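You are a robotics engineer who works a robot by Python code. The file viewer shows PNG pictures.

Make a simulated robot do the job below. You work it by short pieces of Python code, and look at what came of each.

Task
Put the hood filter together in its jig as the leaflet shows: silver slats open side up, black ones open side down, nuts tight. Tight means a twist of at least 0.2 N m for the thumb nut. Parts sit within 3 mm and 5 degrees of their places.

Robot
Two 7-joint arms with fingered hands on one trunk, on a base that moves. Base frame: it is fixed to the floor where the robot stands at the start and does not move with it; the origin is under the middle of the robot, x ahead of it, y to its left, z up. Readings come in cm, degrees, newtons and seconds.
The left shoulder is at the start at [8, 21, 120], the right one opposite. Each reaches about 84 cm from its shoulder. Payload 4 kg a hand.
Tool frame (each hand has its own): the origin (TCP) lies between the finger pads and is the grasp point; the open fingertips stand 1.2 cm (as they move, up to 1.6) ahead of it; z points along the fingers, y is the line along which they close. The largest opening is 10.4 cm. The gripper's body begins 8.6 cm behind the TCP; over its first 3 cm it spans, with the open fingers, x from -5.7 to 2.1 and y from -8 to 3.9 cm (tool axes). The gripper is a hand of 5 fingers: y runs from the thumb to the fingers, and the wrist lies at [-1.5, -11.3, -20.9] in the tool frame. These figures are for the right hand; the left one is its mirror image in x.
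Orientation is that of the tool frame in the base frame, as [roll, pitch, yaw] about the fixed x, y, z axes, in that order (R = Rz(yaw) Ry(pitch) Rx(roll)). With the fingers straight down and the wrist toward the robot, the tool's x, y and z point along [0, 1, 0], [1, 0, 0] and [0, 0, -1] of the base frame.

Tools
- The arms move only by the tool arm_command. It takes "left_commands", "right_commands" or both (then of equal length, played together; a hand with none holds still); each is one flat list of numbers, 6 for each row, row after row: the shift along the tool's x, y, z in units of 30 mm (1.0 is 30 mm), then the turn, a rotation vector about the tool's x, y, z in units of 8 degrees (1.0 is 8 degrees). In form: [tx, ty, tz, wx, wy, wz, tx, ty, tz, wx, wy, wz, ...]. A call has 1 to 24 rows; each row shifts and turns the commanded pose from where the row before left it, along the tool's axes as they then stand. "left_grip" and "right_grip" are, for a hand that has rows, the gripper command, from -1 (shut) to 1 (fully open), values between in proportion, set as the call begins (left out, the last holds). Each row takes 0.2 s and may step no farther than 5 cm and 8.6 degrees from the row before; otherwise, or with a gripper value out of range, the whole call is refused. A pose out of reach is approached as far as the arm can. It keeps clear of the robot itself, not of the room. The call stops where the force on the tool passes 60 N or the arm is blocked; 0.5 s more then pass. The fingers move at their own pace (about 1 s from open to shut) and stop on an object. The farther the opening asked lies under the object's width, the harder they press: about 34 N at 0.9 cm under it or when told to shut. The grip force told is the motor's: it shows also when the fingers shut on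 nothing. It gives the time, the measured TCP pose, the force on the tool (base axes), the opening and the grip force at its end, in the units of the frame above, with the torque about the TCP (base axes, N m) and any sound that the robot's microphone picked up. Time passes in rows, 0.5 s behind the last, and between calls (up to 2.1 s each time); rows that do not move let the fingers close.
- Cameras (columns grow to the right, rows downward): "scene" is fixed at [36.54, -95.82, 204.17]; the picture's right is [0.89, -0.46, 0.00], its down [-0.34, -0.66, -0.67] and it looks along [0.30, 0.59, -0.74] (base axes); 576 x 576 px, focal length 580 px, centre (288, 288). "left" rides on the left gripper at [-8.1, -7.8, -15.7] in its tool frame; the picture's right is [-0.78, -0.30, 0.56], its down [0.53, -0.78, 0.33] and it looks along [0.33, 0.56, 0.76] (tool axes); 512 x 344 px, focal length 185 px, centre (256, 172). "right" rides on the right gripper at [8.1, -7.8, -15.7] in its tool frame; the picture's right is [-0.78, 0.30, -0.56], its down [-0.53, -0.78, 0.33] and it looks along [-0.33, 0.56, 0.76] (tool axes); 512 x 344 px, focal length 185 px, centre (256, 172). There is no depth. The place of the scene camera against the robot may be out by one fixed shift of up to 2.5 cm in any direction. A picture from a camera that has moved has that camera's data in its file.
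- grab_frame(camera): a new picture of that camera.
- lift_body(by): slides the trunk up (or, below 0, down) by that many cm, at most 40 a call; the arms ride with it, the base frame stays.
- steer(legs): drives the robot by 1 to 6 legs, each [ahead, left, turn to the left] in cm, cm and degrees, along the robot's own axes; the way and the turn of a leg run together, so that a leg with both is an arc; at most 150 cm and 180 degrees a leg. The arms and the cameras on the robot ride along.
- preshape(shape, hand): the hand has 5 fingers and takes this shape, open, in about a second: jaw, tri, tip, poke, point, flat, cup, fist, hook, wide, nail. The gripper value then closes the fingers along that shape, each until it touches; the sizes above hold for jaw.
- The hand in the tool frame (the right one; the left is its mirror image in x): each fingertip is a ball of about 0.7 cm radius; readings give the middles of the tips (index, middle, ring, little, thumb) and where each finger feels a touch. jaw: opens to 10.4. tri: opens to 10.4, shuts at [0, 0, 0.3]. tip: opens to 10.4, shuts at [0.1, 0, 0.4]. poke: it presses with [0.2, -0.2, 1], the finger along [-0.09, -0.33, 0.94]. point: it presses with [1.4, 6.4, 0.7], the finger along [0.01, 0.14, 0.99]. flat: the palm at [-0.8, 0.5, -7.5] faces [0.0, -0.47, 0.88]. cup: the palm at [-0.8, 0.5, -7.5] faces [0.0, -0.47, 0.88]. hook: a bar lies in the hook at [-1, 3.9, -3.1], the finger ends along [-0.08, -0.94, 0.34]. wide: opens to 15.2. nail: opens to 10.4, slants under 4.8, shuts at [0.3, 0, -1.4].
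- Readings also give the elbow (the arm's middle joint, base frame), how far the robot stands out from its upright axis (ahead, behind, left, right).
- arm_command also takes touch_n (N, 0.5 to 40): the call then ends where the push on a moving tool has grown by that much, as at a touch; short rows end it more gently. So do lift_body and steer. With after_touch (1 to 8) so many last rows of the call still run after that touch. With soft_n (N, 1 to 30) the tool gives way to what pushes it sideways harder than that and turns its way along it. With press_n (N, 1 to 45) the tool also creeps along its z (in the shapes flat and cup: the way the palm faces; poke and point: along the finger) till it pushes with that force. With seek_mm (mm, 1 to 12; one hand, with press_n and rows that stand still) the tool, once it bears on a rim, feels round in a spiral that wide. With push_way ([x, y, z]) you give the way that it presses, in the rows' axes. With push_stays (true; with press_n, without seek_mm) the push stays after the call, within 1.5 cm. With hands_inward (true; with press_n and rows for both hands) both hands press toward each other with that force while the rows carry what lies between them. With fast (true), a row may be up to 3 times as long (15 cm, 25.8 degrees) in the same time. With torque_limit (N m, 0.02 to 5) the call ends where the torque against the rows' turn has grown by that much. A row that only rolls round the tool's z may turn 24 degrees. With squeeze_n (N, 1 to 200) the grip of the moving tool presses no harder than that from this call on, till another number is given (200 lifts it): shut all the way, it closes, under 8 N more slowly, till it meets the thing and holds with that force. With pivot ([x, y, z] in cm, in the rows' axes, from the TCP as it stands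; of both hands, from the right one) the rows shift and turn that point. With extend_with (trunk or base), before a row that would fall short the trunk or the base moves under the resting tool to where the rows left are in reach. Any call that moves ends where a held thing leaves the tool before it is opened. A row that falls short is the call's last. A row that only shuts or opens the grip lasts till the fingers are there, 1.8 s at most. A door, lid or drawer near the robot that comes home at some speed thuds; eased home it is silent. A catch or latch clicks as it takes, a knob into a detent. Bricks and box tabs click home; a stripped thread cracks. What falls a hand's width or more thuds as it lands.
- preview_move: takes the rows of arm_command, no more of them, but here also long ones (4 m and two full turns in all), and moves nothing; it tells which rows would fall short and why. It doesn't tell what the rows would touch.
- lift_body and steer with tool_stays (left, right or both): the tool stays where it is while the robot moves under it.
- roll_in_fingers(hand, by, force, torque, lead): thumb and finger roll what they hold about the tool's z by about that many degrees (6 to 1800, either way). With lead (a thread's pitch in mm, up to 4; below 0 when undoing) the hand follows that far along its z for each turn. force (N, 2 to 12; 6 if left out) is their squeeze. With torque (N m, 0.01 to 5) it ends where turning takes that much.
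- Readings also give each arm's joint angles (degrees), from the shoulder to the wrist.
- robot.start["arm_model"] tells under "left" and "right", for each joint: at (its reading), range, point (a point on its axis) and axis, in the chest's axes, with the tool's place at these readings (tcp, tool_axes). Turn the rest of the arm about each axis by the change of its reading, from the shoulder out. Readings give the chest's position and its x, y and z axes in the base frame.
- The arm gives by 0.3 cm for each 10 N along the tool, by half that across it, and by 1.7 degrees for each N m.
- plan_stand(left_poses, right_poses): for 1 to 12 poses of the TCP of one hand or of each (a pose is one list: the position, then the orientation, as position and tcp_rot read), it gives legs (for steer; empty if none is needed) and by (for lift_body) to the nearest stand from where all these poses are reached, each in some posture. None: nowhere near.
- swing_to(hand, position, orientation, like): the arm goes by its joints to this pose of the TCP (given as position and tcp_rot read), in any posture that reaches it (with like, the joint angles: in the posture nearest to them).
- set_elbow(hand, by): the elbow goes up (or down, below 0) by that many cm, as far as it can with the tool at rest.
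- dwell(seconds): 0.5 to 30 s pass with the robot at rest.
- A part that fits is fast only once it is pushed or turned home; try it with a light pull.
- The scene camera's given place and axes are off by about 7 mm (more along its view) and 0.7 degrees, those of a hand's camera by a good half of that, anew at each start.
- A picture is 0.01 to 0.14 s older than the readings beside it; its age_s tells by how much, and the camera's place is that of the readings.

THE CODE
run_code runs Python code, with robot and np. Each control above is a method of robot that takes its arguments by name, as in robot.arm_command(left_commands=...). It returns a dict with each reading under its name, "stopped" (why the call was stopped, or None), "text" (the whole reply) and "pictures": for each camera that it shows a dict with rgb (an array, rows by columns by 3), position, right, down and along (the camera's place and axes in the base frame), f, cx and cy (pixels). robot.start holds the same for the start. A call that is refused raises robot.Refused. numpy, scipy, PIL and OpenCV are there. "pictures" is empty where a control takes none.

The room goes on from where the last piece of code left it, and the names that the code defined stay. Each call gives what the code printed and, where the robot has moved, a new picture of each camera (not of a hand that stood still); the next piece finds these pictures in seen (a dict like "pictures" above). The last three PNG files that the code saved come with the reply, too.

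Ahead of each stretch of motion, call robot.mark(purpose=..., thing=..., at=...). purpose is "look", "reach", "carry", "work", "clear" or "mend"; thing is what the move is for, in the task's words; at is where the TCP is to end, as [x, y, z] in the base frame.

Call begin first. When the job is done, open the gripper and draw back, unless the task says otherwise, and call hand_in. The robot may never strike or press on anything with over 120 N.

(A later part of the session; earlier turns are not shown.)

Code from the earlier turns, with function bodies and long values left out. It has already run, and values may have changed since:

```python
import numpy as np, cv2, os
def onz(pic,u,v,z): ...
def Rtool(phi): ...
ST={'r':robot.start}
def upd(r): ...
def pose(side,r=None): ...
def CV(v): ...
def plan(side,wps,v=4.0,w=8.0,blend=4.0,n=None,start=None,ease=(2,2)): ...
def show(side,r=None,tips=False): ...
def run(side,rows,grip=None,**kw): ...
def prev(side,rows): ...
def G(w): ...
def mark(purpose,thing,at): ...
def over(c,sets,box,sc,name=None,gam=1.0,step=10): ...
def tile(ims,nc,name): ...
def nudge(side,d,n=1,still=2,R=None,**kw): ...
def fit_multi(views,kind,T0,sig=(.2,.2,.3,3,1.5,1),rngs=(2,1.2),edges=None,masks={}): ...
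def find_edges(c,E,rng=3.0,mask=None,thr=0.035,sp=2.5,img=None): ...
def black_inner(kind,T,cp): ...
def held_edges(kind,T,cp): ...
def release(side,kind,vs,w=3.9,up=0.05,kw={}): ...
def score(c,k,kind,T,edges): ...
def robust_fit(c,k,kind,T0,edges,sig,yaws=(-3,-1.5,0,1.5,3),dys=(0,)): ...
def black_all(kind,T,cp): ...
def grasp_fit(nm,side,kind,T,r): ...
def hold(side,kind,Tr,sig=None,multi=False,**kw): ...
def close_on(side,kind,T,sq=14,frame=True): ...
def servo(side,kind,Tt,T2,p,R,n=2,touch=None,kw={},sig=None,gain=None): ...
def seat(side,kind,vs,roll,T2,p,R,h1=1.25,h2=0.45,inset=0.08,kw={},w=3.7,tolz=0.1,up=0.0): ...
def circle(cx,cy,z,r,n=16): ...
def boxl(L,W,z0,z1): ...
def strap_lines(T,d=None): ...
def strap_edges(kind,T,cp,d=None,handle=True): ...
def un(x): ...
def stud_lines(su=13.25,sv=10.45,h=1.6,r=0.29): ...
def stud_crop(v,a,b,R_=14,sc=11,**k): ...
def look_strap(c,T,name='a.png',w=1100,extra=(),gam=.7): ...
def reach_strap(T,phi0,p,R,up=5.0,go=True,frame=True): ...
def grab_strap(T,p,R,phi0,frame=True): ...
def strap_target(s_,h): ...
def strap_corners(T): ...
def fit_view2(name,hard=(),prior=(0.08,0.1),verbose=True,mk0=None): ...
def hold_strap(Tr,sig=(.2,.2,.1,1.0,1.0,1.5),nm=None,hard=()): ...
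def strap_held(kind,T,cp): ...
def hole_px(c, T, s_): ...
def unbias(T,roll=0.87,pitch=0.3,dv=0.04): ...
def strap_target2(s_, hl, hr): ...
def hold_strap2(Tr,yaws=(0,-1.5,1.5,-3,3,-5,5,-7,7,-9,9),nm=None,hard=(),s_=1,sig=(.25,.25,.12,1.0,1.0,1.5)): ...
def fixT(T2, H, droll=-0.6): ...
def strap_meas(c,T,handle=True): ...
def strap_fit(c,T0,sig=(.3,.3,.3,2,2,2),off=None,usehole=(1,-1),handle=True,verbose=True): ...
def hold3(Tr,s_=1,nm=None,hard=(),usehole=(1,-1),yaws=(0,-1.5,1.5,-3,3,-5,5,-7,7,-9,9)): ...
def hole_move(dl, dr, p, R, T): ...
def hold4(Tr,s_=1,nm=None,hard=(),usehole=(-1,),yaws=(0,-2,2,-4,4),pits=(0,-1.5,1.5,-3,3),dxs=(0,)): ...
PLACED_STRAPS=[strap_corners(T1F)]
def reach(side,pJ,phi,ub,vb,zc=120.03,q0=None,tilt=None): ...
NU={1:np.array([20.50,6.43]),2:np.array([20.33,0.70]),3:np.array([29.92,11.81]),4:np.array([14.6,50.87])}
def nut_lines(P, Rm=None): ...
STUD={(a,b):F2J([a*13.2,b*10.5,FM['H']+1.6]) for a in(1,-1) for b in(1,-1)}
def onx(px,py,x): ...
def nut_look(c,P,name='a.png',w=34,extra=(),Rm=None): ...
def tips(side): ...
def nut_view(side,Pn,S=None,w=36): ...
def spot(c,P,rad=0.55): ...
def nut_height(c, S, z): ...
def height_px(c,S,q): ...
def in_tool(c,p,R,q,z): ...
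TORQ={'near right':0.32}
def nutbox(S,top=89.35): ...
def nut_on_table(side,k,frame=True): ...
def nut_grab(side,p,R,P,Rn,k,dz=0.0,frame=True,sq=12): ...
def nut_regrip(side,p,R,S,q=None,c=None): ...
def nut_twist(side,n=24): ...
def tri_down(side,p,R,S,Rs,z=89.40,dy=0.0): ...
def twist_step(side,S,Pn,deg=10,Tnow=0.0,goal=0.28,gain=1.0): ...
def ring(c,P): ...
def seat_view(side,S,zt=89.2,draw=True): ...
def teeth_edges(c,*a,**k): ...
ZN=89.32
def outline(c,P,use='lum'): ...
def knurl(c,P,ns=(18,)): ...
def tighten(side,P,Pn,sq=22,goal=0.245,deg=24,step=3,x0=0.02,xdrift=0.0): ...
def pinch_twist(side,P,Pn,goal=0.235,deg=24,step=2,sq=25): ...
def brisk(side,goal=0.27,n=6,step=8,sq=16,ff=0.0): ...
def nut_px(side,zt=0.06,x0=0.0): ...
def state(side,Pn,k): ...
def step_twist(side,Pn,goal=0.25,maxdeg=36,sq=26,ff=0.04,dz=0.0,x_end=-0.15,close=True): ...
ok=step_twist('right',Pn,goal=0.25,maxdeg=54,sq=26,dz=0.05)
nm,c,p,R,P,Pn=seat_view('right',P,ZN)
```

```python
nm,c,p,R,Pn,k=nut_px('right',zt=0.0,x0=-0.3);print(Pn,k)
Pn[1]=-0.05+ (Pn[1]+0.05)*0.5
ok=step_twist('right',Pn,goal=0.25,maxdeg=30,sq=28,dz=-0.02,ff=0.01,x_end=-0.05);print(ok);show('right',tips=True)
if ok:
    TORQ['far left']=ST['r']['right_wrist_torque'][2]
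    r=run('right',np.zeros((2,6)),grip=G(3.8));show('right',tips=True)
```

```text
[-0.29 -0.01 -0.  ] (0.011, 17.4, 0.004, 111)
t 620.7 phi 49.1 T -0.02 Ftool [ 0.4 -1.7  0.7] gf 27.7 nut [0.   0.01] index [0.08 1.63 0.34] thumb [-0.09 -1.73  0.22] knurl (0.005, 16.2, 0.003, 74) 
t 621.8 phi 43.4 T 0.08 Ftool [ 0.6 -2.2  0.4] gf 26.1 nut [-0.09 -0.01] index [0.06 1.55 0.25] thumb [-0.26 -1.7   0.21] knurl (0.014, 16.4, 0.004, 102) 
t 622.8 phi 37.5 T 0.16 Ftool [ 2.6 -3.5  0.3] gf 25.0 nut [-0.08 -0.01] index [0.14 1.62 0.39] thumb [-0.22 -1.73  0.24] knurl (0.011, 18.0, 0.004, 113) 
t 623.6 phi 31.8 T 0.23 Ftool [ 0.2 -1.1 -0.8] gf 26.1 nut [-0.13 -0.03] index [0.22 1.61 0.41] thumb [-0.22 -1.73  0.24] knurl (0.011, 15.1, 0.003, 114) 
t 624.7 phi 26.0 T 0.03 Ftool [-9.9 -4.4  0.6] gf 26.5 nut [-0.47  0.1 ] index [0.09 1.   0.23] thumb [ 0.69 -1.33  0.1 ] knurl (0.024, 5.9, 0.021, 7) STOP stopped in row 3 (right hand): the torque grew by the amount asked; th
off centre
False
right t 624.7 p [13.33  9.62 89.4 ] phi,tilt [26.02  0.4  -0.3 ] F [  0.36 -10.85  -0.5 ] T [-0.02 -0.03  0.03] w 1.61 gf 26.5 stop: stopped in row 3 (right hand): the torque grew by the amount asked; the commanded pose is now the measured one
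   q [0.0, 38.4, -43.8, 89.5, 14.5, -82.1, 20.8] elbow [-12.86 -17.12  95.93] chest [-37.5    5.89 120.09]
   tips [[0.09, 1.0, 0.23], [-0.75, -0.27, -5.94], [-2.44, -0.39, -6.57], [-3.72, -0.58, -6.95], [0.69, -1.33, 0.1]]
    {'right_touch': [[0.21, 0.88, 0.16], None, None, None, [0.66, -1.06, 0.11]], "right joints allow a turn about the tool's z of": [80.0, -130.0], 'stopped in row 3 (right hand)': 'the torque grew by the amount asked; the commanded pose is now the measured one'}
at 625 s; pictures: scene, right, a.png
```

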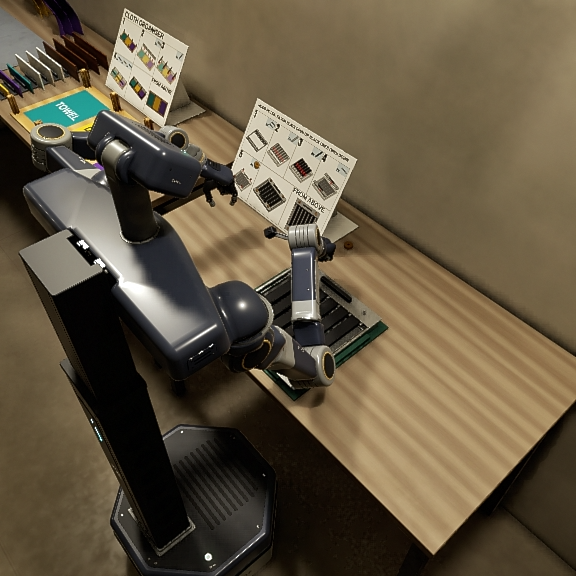

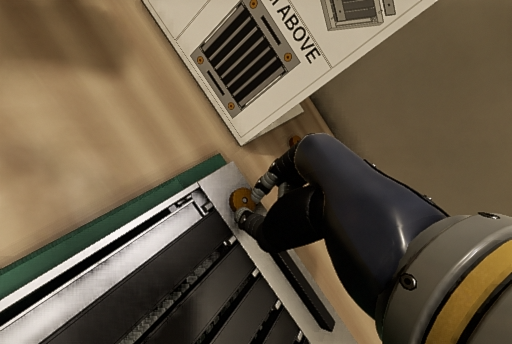

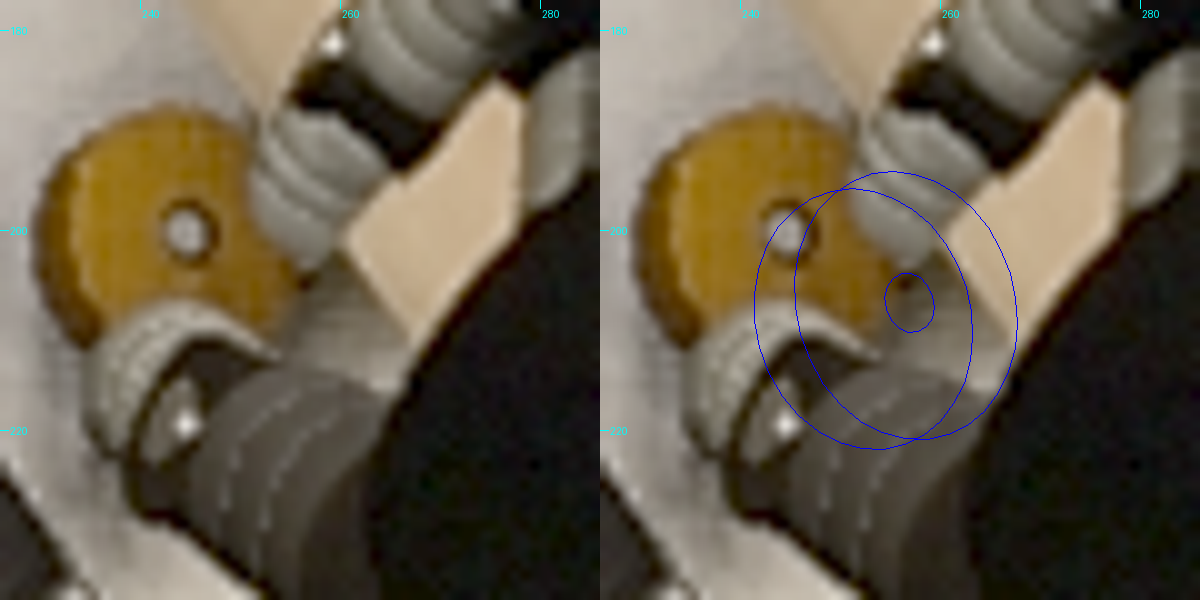

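```python
r=run('right',np.zeros((3,6)),grip=G(4.2));show('right',tips=True)
nm,c,p,R,P,Pn=seat_view('right',np.array([12.9,10.6,89.3]),ZN);print(knurl(c,P,(20,)))
```

```text
right t 627.5 p [13.22  9.91 89.33] phi,tilt [26.62  0.1  -0.1 ] F [-0.43  0.32  0.8 ] T [-0.02 -0.   -0.01] w 4.36 gf 0.0 stop: None
   q [0.6, 38.0, -43.8, 89.9, 14.9, -81.6, 20.1] elbow [-13.01 -17.05  95.72] chest [-37.51   6.13 120.11]
   tips [[0.04, 2.78, 0.34], [-0.85, -0.41, -4.83], [-2.53, -0.72, -5.54], [-3.58, -0.81, -6.2], [-0.07, -2.91, 0.3]]
    {'left_mean force': [-0.04, -0.04, -0.1], 'right_mean force': [1.9, -2.75, 0.21], "right joints allow a turn about the tool's z of": [80.0, -130.0]}
R185 tool [13.24  9.78 89.32] [26.45  0.06 -0.06] nut [12.81 10.62 89.32] vs stud [-0.09  0.02] in tool [ 0.94 -0.01 -0.  ]
{20: (0.008, 8.0, 0.004, 114)}
at 628 s; pictures: scene, right, a.png
```

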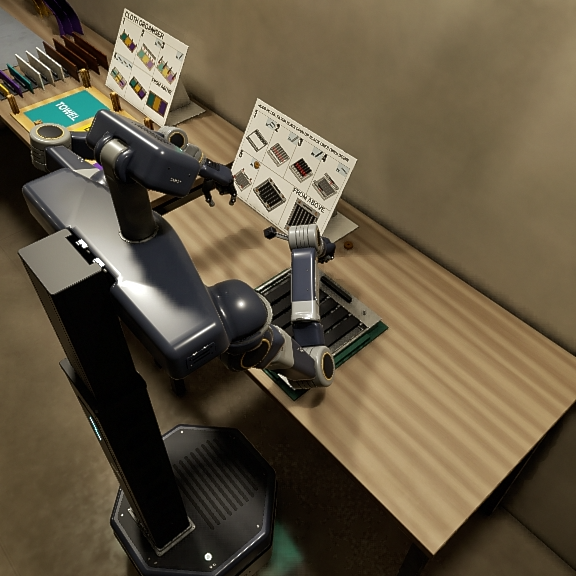

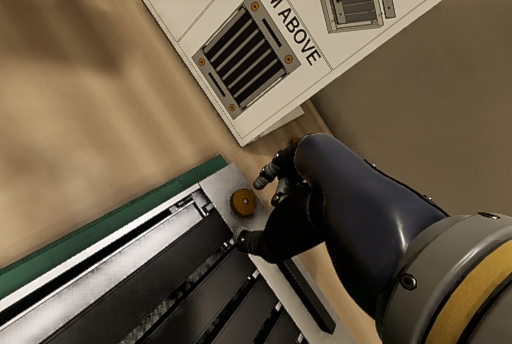

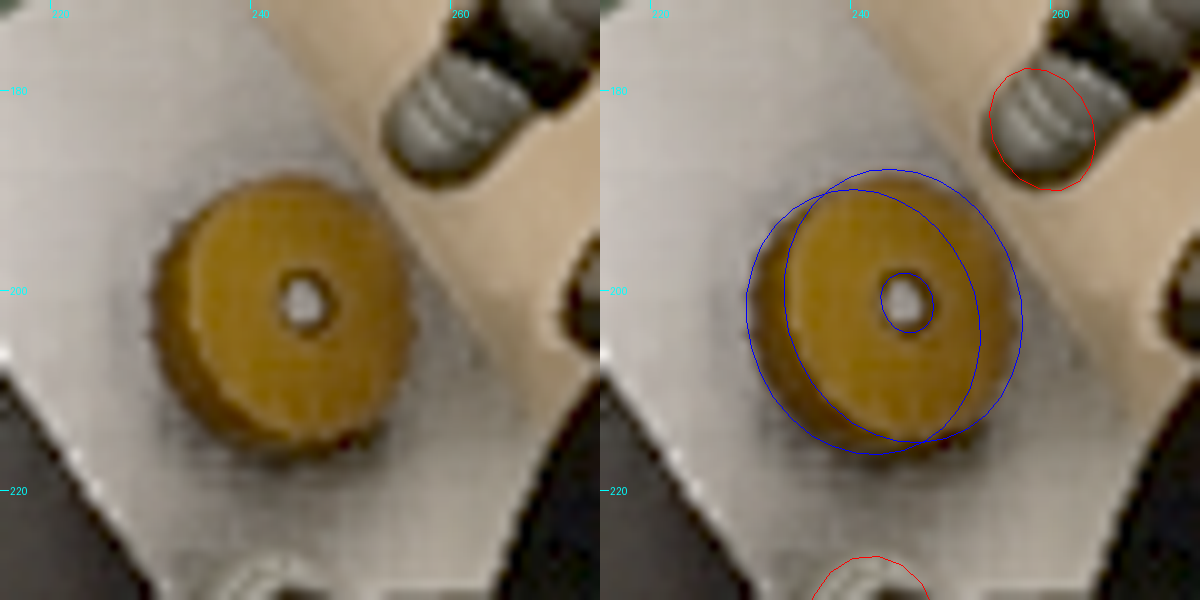

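```python
TORQ['far left']=0.27
cc=fit_view2('R165',hard=PLACED_STRAPS,verbose=False)
for q in [(296,76),(308,104),(319,131),(199,134),(300,124),(277,150)]:
    print(q,onz(cc,*q,84.99))
ln=lambda u:np.array([[[u,-10,84.99],[u,30,84.99]]])
im=over(cc,[],(180,40,380,220),4,gam=.6,step=20)
c2=CV(nm)
tile([im,over(c,[],(200,60,400,240),4,gam=.6,step=20)],2,'a.png')
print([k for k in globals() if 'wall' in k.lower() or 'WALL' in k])
```

```text
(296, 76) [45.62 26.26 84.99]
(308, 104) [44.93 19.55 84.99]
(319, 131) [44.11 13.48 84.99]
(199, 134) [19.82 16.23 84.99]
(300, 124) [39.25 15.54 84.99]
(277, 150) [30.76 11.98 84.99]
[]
at 628 s; pictures: a.png
```

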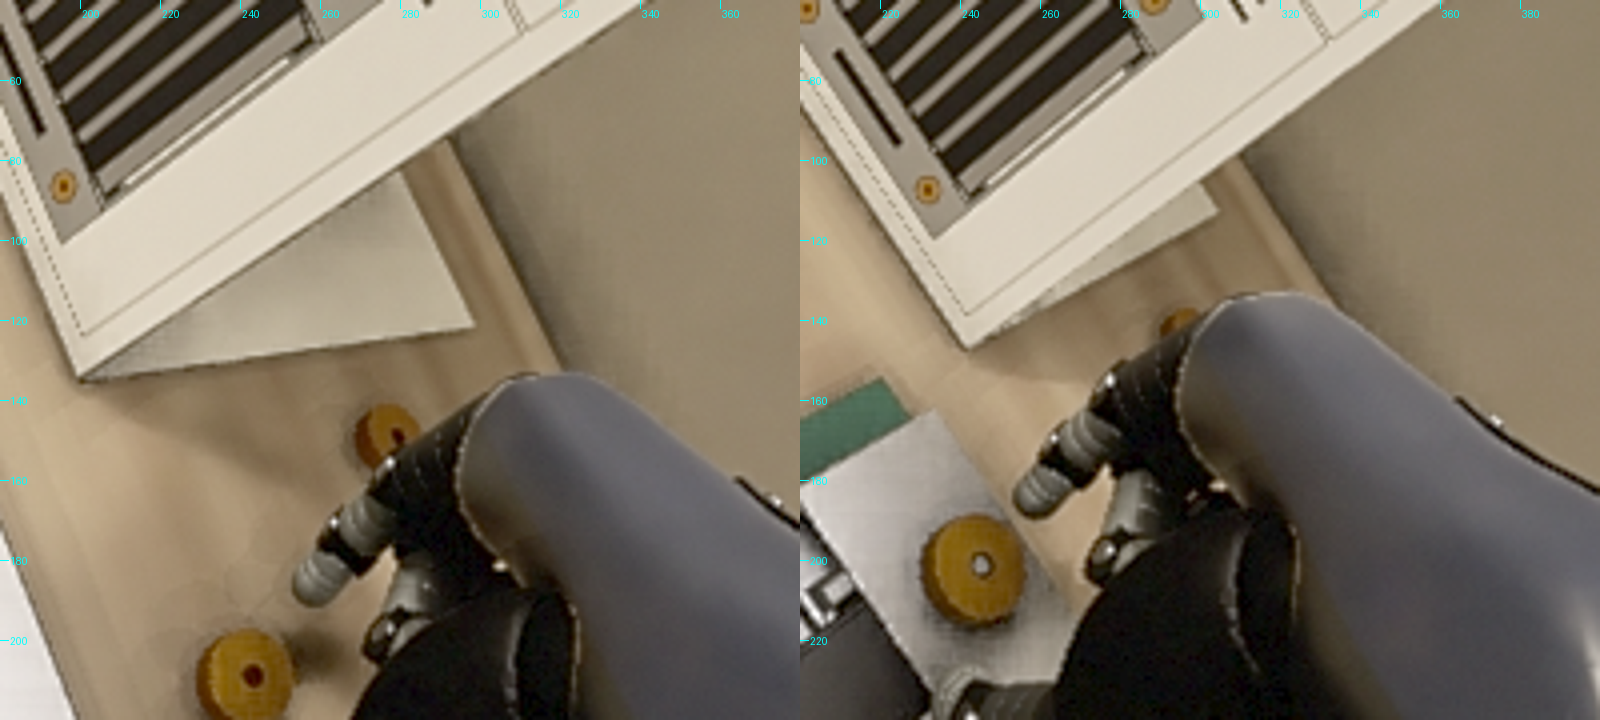

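```python
Rn=Rtool(3)
p,R=pose('right')
N3=np.array([29.87,11.75,86.29])
mark('reach','thumb nut',[N3[0],N3[1],86.4])
rows=plan('right',[(np.array([p[0]+0.2,p[1],93.0]),Rtool(24)),(np.array([24,11.0,93.3]),Rtool(6)),(np.array([N3[0],N3[1]-0.1,92.0]),Rn)],v=2.2,w=5,blend=2.5,ease=(2,3))
print(len(rows),prev('right',rows))
r=run('right',rows,grip=G(3.8));show('right',tips=True)
NU[3]=N3[:2]
nm,c,p,R,P=nut_on_table('right',3,frame=False)
```

```text
12 every row is in reach
right fingertips at the last pose, as now bent (base frame): [[111.6, 9.3, 91.6], [108.9, 7.5, 96.8], [109.1, 5.9, 97.5], [109.3, 4.8, 98.2], [106.2, 7.6, 91.7]]
right t 630.2 p [29.5  12.24 91.84] phi,tilt [3.52 0.5  0.2 ] F [-0.   -0.41  0.3 ] T [ 0.04 -0.02 -0.02] w 3.68 gf 0.0 stop: None
   q [-17.2, 65.6, -34.3, 40.5, 10.5, -69.7, 36.5] elbow [ -4.4   -8.98 106.13] chest [-37.53   6.17 120.07]
   tips [[0.0, 2.62, 0.49], [-0.91, -0.37, -4.73], [-2.53, -0.72, -5.54], [-3.58, -0.81, -6.2], [-0.06, -2.74, 0.24]]
    {"right joints allow a turn about the tool's z of": [40.0, -60.0]}
nut [29.91 11.67 86.29] tool [29.53 12.36 91.92] [3.38 0.53 0.16] in tool [-0.72  0.38  5.63]
at 630 s; pictures: scene, right, a.png
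```

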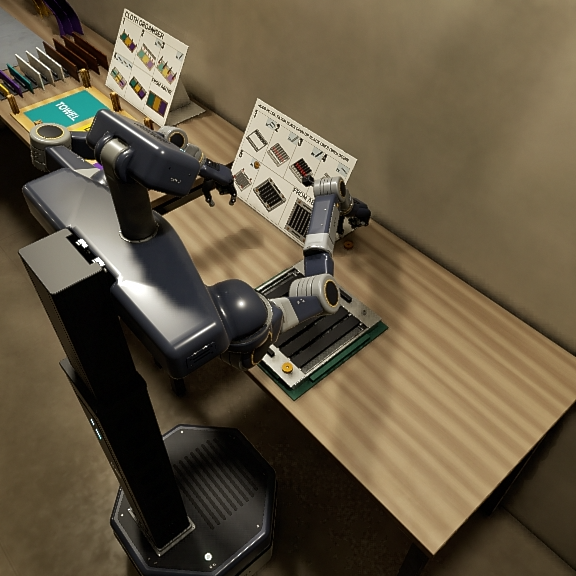

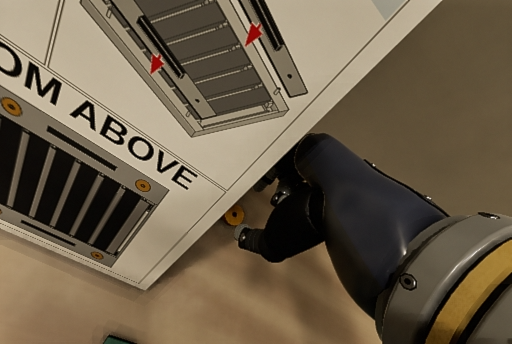

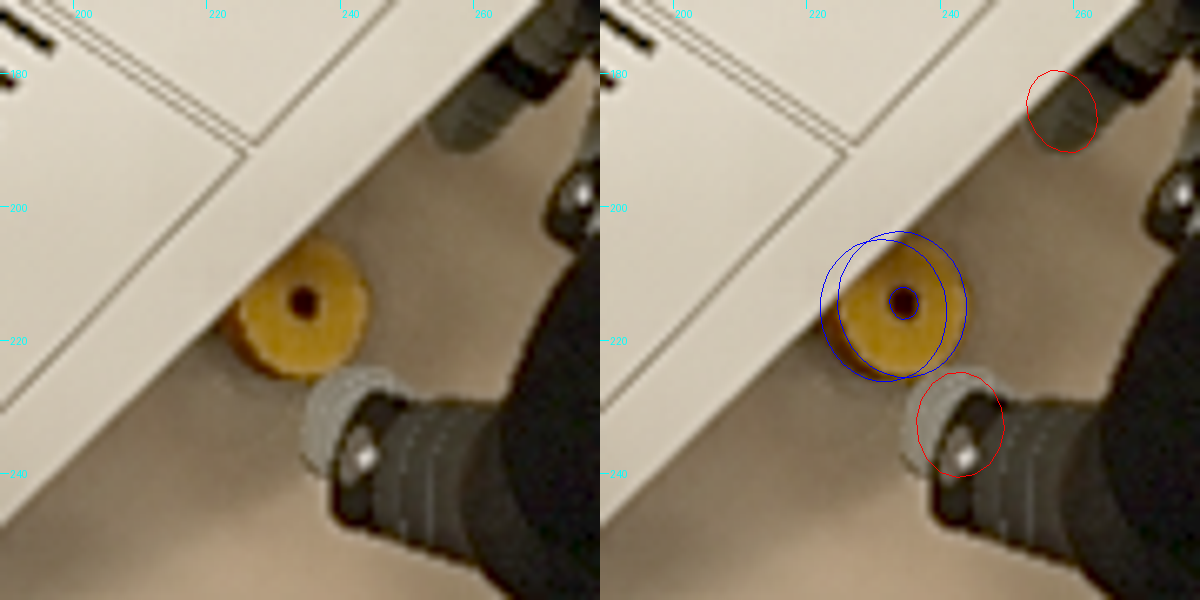

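```python
Rn=Rtool(10);NU[3]=P[:2].copy()
tgt=np.array([P[0],P[1],88.2])-Rn@[0.05,0,0]
r=run('right',plan('right',[(tgt,Rn)],v=1.0,w=3,start=(p,R)),touch_n=3);show('right',tips=True)
nm,c,p,R,P=nut_on_table('right',3,frame=False)
```

```text
right t 632.3 p [29.95 11.65 88.11] phi,tilt [10.02 -0.4  -0.3 ] F [-0.2  -0.36  0.7 ] T [-0.01 -0.02 -0.05] w 3.68 gf 0.0 stop: None
   q [-15.3, 62.1, -34.3, 39.2, 12.7, -62.0, 28.7] elbow [ -4.84 -10.16 104.53] chest [-37.54   6.15 120.07]
   tips [[0.0, 2.62, 0.49], [-0.91, -0.37, -4.73], [-2.53, -0.72, -5.54], [-3.58, -0.81, -6.2], [-0.06, -2.74, 0.24]]
    {"right joints allow a turn about the tool's z of": [40.0, -50.0]}
nut [29.95 11.7  86.29] tool [30.12 11.6  88.27] [ 9.94 -0.42 -0.33] in tool [ 0.14 -0.17  1.98]
at 632 s; pictures: scene, right, a.png
```

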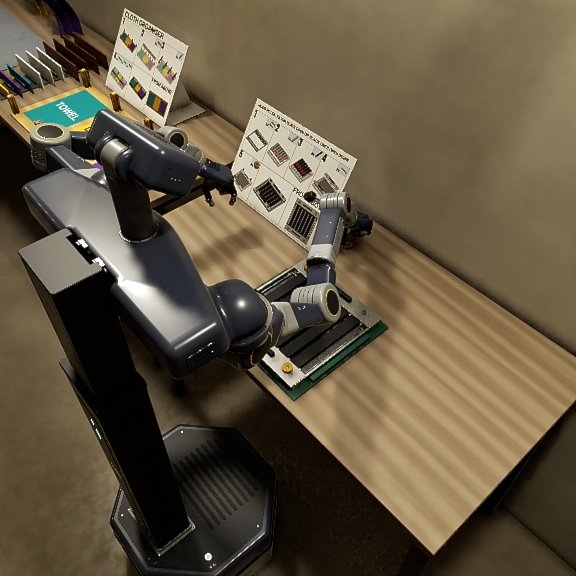

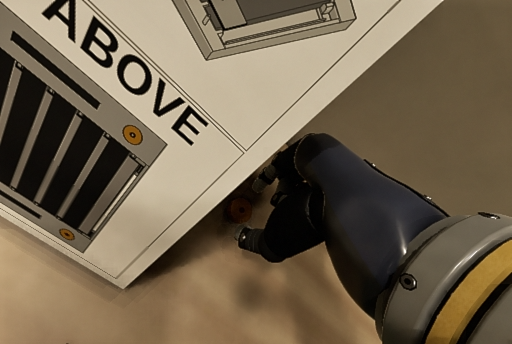

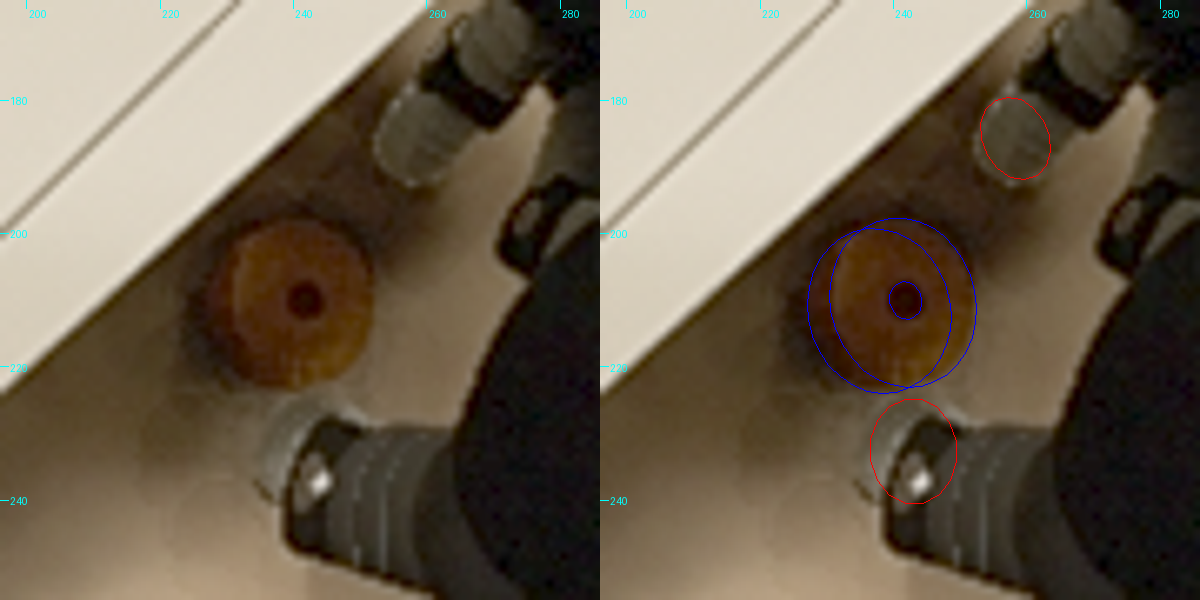

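```python
nm,c,p,R,Pn=nut_grab('right',p,R,P,Rn,3,dz=0.02,frame=False)
```

```text
right t 633.6 p [29.76 11.51 86.46] phi,tilt [10.02 -0.    0.1 ] F [ 0.14 -0.24 -0.7 ] T [ 0.02 -0.01 -0.01] w 3.68 gf 0.0 stop: None
   q [-15.6, 60.9, -34.2, 37.7, 12.5, -59.8, 28.9] elbow [ -5.27  -9.77 104.08] chest [-37.54   6.15 120.07]
   tips [[0.0, 2.62, 0.49], [-0.91, -0.37, -4.73], [-2.53, -0.72, -5.54], [-3.58, -0.81, -6.2], [-0.06, -2.74, 0.24]]
    {"right joints allow a turn about the tool's z of": [40.0, -50.0]}
right t 635.1 p [29.76 11.52 86.47] phi,tilt [10.02 -0.    0.1 ] F [ 0.35  0.53 -0.4 ] T [ 0.    0.   -0.01] w 1.82 gf 12.0 stop: None
   q [-15.6, 60.9, -34.2, 37.7, 12.5, -59.8, 28.9] elbow [ -5.27  -9.77 104.08] chest [-37.54   6.15 120.07]
   tips [[0.1, 1.43, 0.32], [-0.91, -0.37, -5.24], [-2.5, -0.71, -6.17], [-3.49, -0.8, -6.53], [0.02, -2.08, 0.28]]
    {'left_mean force': [-0.04, 0.05, -0.17], 'right_mean force': [0.11, 0.06, -0.09], 'right_touch': [[0.02, 1.07, 0.41], None, None, None, [0.05, -1.32, 0.33]], "right joints allow a turn about the tool's z of": [40.0, -50.0]}
nut [29.8  11.84 86.26] tool [29.92 11.69 86.41] [9.83 0.02 0.16] in tool [ 0.17 -0.09  0.15]
at 635 s; pictures: scene, right, a.png
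```

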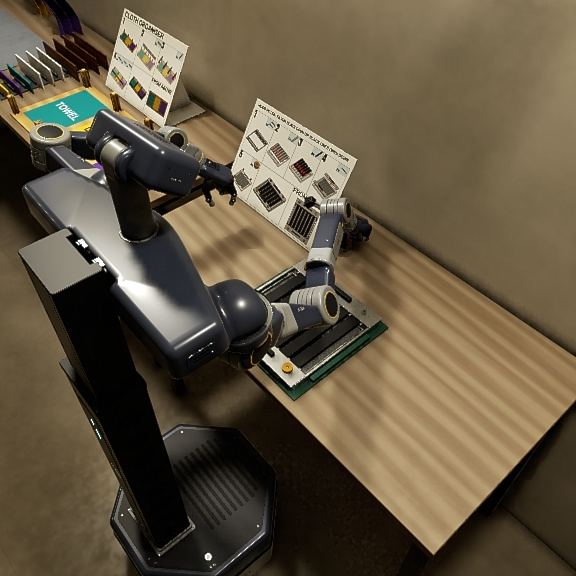

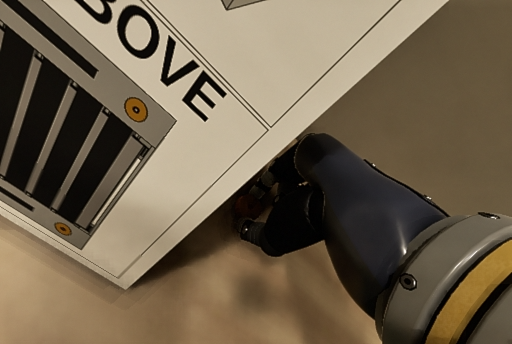

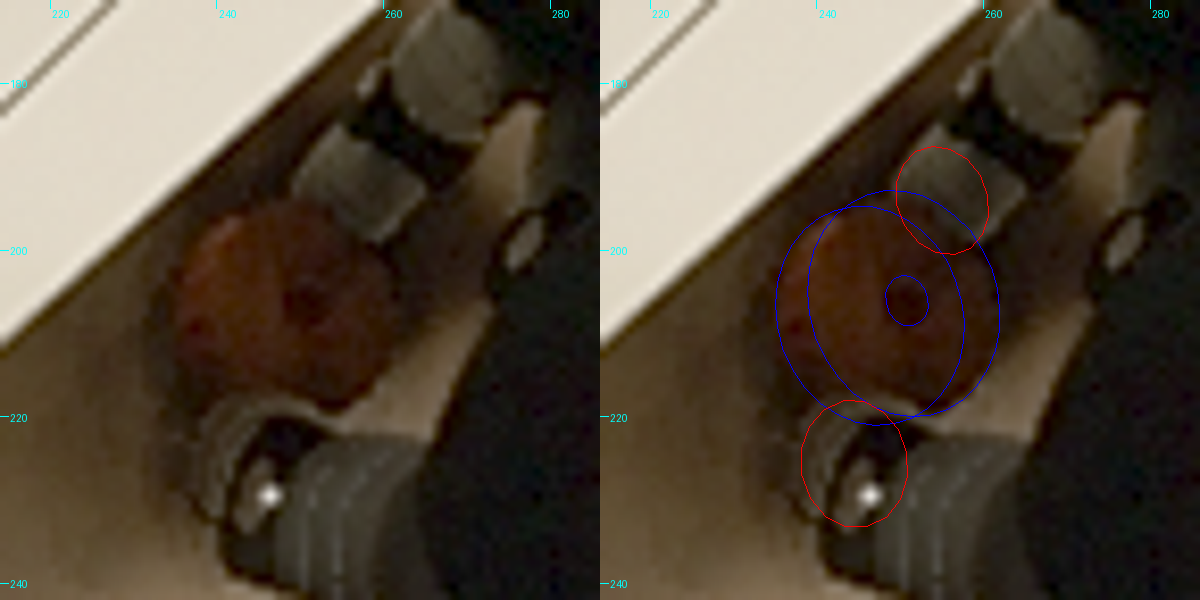

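```python
S=STUD[1,-1].copy();Rs=Rtool(60)
tgt=S+[0,0,2.2]-Rs@Pn
mark('carry','thumb nut',S+[0,0,0.7])
rows=plan('right',[(np.array([p[0],p[1]-0.4,91.5]),Rtool(10)),(np.array([24,3.0,93.3]),Rtool(24)),(tgt+[0.6,0.6,1.4],Rtool(58)),(tgt,Rs)],v=2.3,w=5,start=(p,R),blend=2.5,ease=(3,3))
print(len(rows),prev('right',rows))
r=run('right',rows)
show('right',tips=True)
nm,c,p,R,Pn,P=nut_view('right',Pn,S)
```

```text
17 every row is in reach
right fingertips at the last pose, as now bent (base frame): [[98.9, -16.3, 91.1], [99.3, -18.4, 96.7], [100.8, -19.1, 97.6], [101.7, -19.5, 98.1], [98.0, -19.7, 91.2]]
right t 638.9 p [ 12.88 -10.51  91.49] phi,tilt [60.12 -0.1   0.1 ] F [-0.83 -0.4  -0.4 ] T [-0.03 -0.    0.01] w 1.96 gf 11.7 stop: None
   q [31.0, 38.1, -33.0, 89.6, 52.1, -95.4, -43.3] elbow [-16.51 -25.09  95.36] chest [-37.48   6.06 120.05]
   tips [[0.1, 1.43, 0.32], [-0.87, -0.29, -5.86], [-2.49, -0.48, -6.47], [-3.72, -0.47, -7.06], [0.02, -2.08, 0.28]]
    {'right_touch': [[0.11, 0.97, 0.44], None, None, None, [-0.02, -1.55, 0.34]], "right joints allow a turn about the tool's z of": [110.0, -140.0]}
R189 view corr [ 0.05 -0.1  -0.03  0.14 -0.03  0.06] sd [0.04 0.03 0.04] n 355 mad 0.18 teeth [(0, 6, -0.12), (1, 7, -0.19), (2, 8, 0.04)]
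tool [ 12.8  -10.56  91.43] [60.08 -0.32  0.25] nut in tool [ 0.17 -0.19  0.15] nut top [ 12.55 -10.63  91.28] ('rel. stud top', array([-0.2 , -0.26,  2.1 ]))
at 639 s; pictures: scene, right, a.png
```

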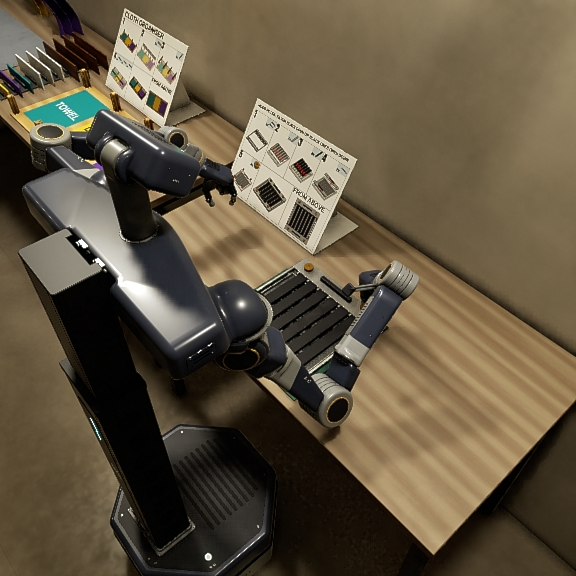

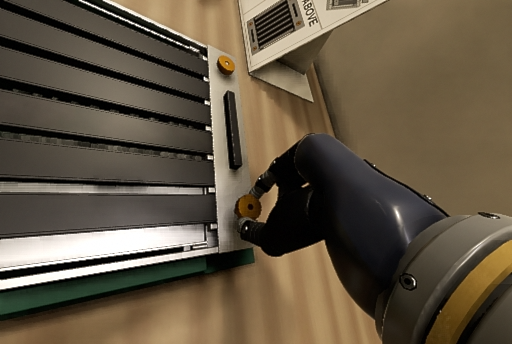

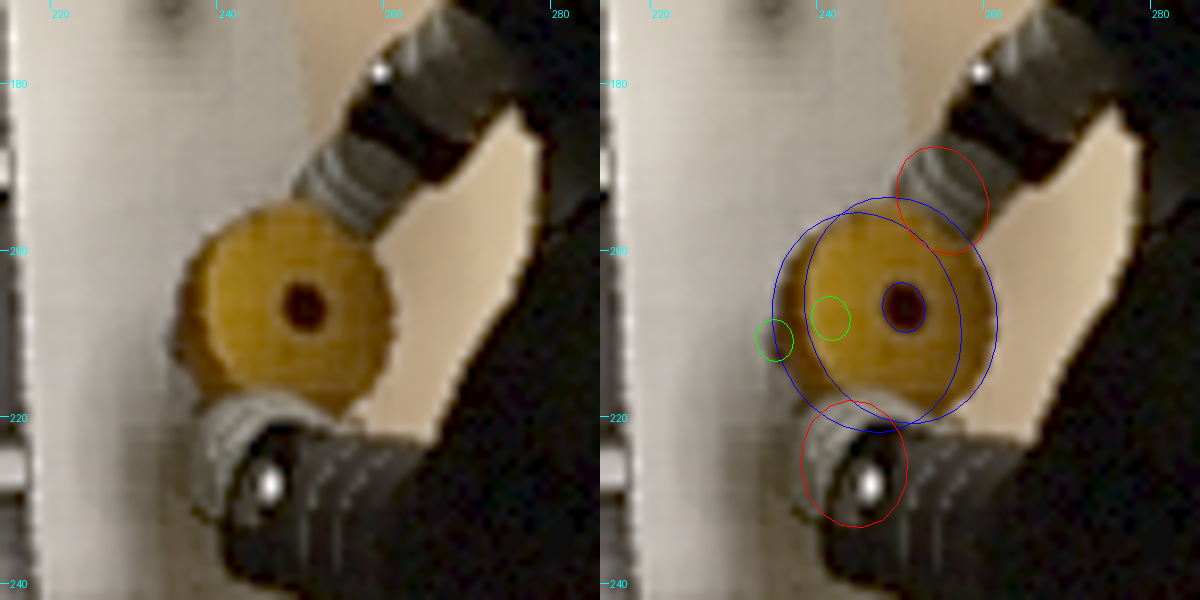

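```python
print('far-left nut seen at',onz(c,*ring(c,np.array([12.8,10.63,89.32])),89.32))
d=S+[0,0,1.55]-P;print(d)
r=nudge('right',d,n=3,still=0,touch_n=2.5);show('right')
nm,c,p,R,Pn,P=nut_view('right',Pn,S)
```

```text
far-left nut seen at [12.74 10.6  89.32]
[ 0.2   0.26 -0.55]
right t 639.9 p [ 13.01 -10.33  91.06] phi,tilt [60.02 -0.1   0.1 ] F [-0.51  0.03 -0.5 ] T [ 0.   -0.02  0.01] w 1.9 gf 11.7 stop: None
   q [30.5, 37.9, -33.2, 88.9, 51.7, -94.6, -43.5] elbow [-16.43 -25.06  95.38] chest [-37.48   6.07 120.05]
    {'right_touch': [[0.07, 1.18, 0.43], None, None, None, [-0.01, -1.45, 0.38]], "right joints allow a turn about the tool's z of": [240.0, -140.0]}
R190 view corr [-0.08 -0.16 -0.11  0.1   0.04  0.11] sd [0.05 0.03 0.03] n 355 mad 0.18 teeth [(0, 8, -0.13), (1, 7, 0.0), (2, 8, -0.26)]
tool [ 13.06 -10.29  90.95] [60.02 -0.29  0.35] nut in tool [ 0.16 -0.17  0.15] nut top [ 12.83 -10.36  90.8 ] ('rel. stud top', array([0.07, 0.01, 1.62]))
at 640 s; pictures: scene, right, a.png
```

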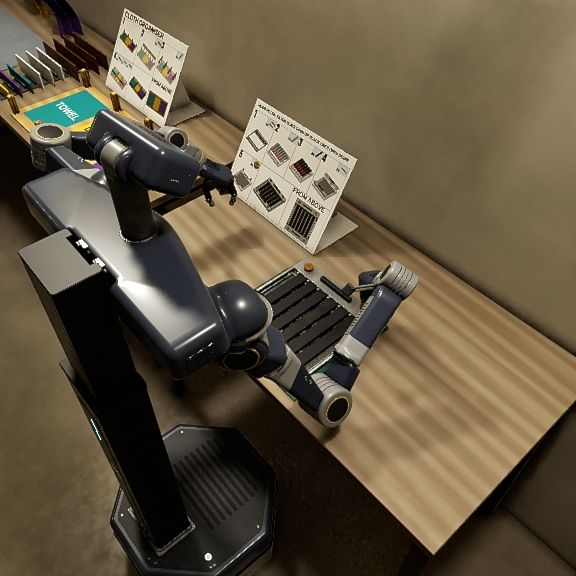

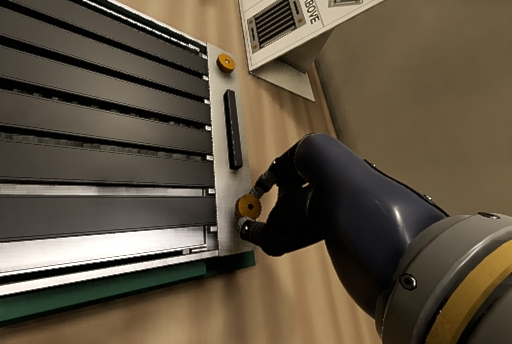

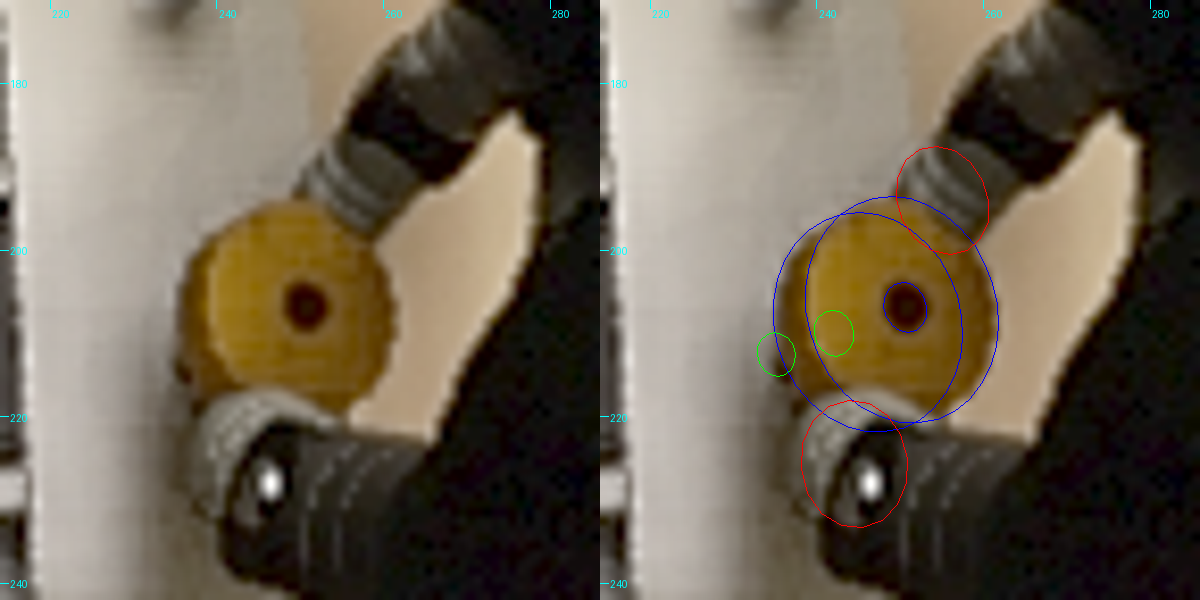

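```python
d=np.array([-0.02,-0.05,S[2]+0.45-P[2]]);print(d)
r=nudge('right',d,n=7,still=0,touch_n=2.5);show('right',tips=True)
nm,c,p,R,Pn,P=nut_view('right',Pn,S)
```

```text
[-0.02 -0.05 -1.17]
right t 641.6 p [ 13.1  -10.25  89.8 ] phi,tilt [60.02 -0.1   0.1 ] F [-0.29  0.49 -0.4 ] T [ 0.01 -0.   -0.02] w 1.89 gf 11.9 stop: None
   q [30.8, 36.6, -33.5, 88.3, 51.0, -93.3, -44.9] elbow [-16.7  -24.55  94.99] chest [-37.49   6.07 120.05]
   tips [[0.1, 1.43, 0.32], [-0.87, -0.29, -5.86], [-2.52, -0.3, -6.44], [-3.72, -0.47, -7.06], [0.02, -2.08, 0.28]]
    {'right_touch': [[0.06, 1.11, 0.44], None, None, None, [0.0, -1.4, 0.38]], "right joints allow a turn about the tool's z of": [120.0, -140.0]}
R191 view corr [-0.01 -0.14 -0.13  0.11  0.02  0.04] sd [0.04 0.02 0.03] n 345 mad 0.17 teeth [(0, 9, 0.12), (1, 10, -0.09), (2, 9, -0.04)]
tool [ 13.03 -10.33  89.8 ] [59.99 -0.26  0.27] nut in tool [ 0.12 -0.12  0.15] nut top [ 12.86 -10.37  89.65] ('rel. stud top', array([0.11, 0.  , 0.47]))
at 642 s; pictures: scene, right, a.png
```

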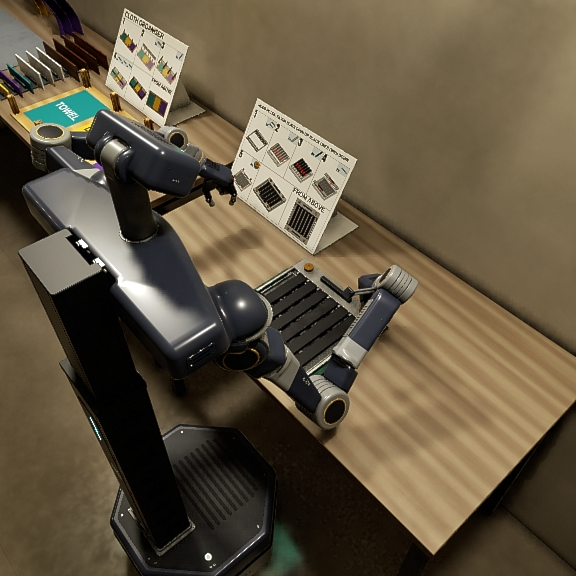

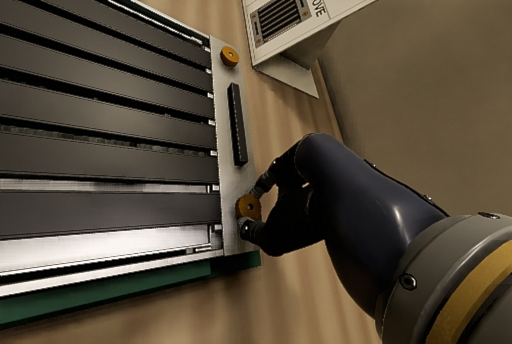

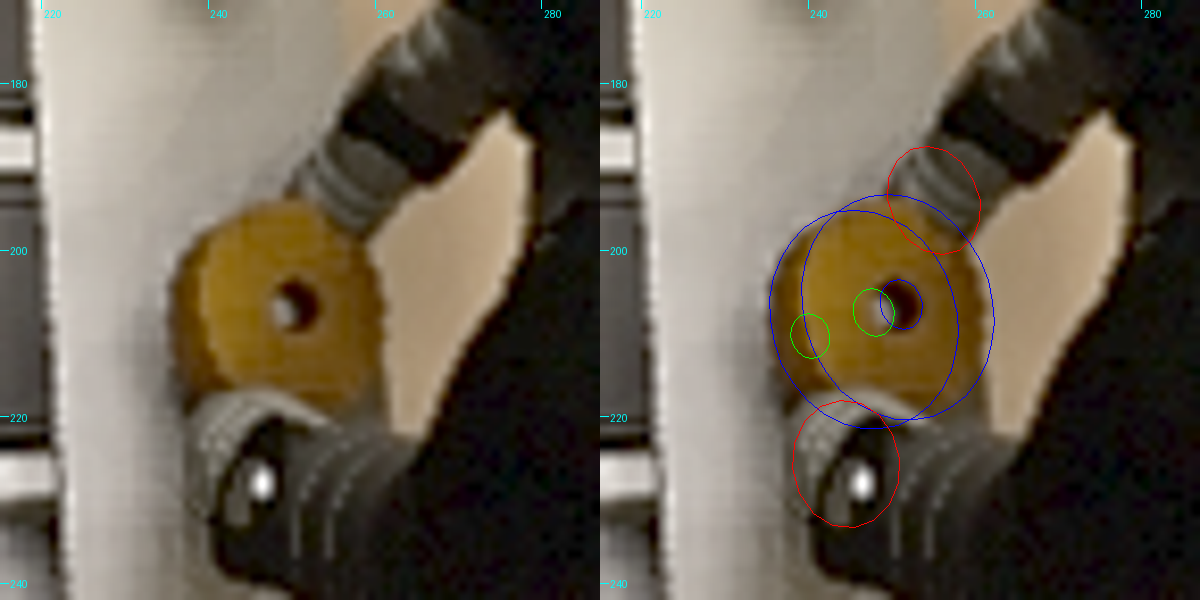

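```python
mark('work','thumb nut',[S[0],S[1],89.4])
r=upd(robot.roll_in_fingers(hand='right',by=1400,force=7,torque=0.07,lead=1.0));show('right',tips=True)
nm,c,p,R,P,Pn=seat_view('right',S,ZN);print(knurl(c,P,(20,)))
```

```text
right t 693.1 p [ 13.04 -10.38  89.48] phi,tilt [60.02 -0.1   0.1 ] F [ 0.65 -0.69  0.1 ] T [-0.01  0.02  0.01] w 2.9 gf 0.1 stop: the twist at the wrist rose to the torque asked for
   q [30.9, 36.2, -33.6, 88.1, 50.8, -93.0, -45.3] elbow [-16.91 -24.65  94.9 ] chest [-37.47   6.05 120.05]
   tips [[0.03, 1.99, 0.39], [-0.95, -0.34, -5.06], [-2.49, -0.46, -5.9], [-3.71, -0.66, -6.44], [0.2, -2.35, 0.32]]
    {'fingers rolled': 1164.0, 'strokes': 26}
R192 tool [ 13.1  -10.34  89.41] [60.14 -0.39  0.34] nut [ 12.71 -10.41  89.32] vs stud [-0.05 -0.03] in tool [ 0.31 -0.26  0.09]
{20: (0.013, 15.2, 0.003, 72)}
at 693 s; pictures: scene, right, a.png
```

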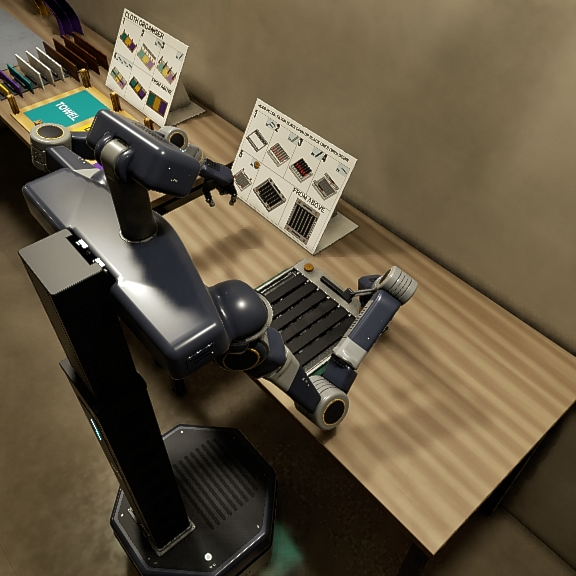

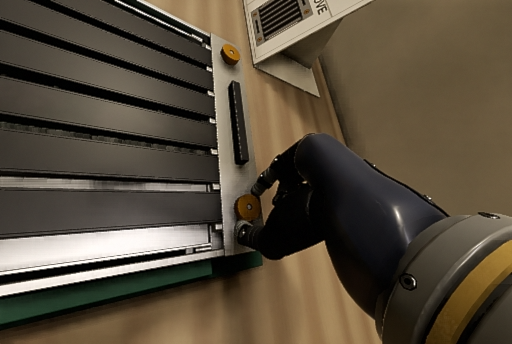

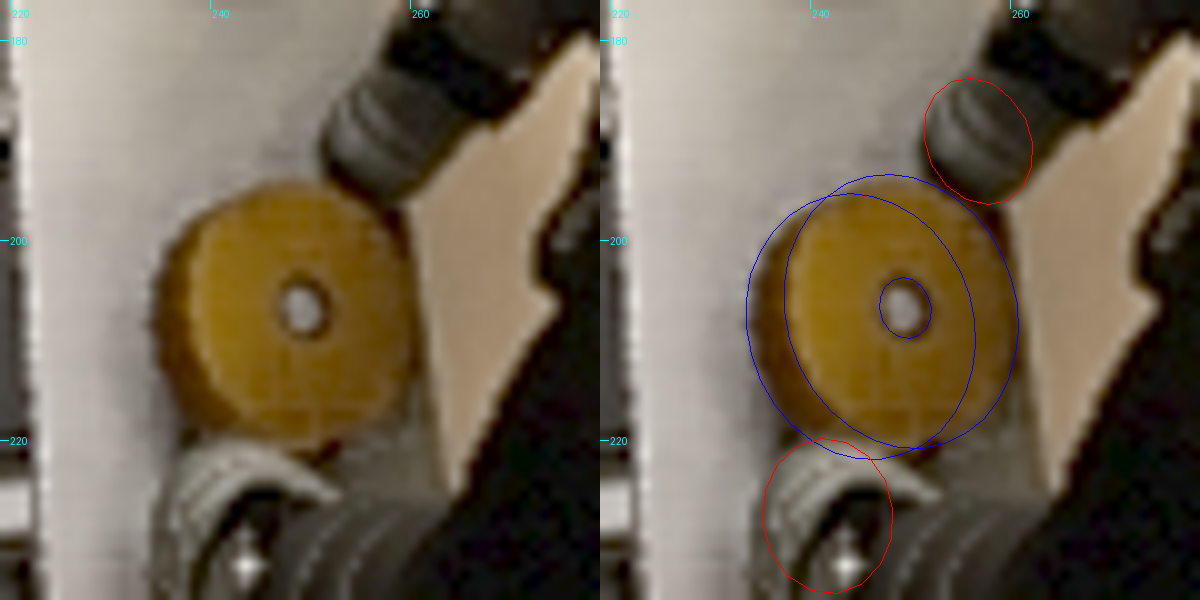

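```python
r=run('right',np.tile([Pn[0]/6,(Pn[1]+0.05)/6,0.10/6,0,0,0],(2,1)),grip=G(3.5));show('right',tips=True)
nm,c,p,R,P,Pn=seat_view('right',P,ZN);print(knurl(c,P,(20,)))
print(prev('right',np.tile([0,0,0,0,0,6/8],(8,1))))
```

```text
right t 694.0 p [ 12.71 -10.43  89.38] phi,tilt [60.02 -0.1   0.1 ] F [ 0.43 -0.32  0.7 ] T [-0.01 -0.02  0.  ] w 3.44 gf 0.1 stop: None
   q [31.3, 35.4, -33.7, 89.0, 50.6, -93.2, -45.4] elbow [-17.22 -24.56  94.69] chest [-37.49   6.07 120.05]
   tips [[-0.01, 2.47, 0.38], [-0.88, -0.38, -4.62], [-2.48, -0.65, -5.46], [-3.63, -0.84, -6.23], [-0.05, -2.51, 0.33]]
    {"right joints allow a turn about the tool's z of": [120.0, -140.0]}
R193 tool [ 12.66 -10.35  89.31] [60.11 -0.35  0.31] nut [ 12.74 -10.4   89.32] vs stud [0.02 0.  ] in tool [-0.09 -0.01 -0.02]
{20: (0.004, 16.9, 0.005, 93)}
every row is in reach
right fingertips at the last pose, as now bent (base frame): [[100.5, -16.6, 89.0], [98.4, -18.6, 94.1], [98.8, -20.2, 94.9], [99.2, -21.2, 95.6], [96.1, -18.8, 89.1]]
at 694 s; pictures: scene, right, a.png
```

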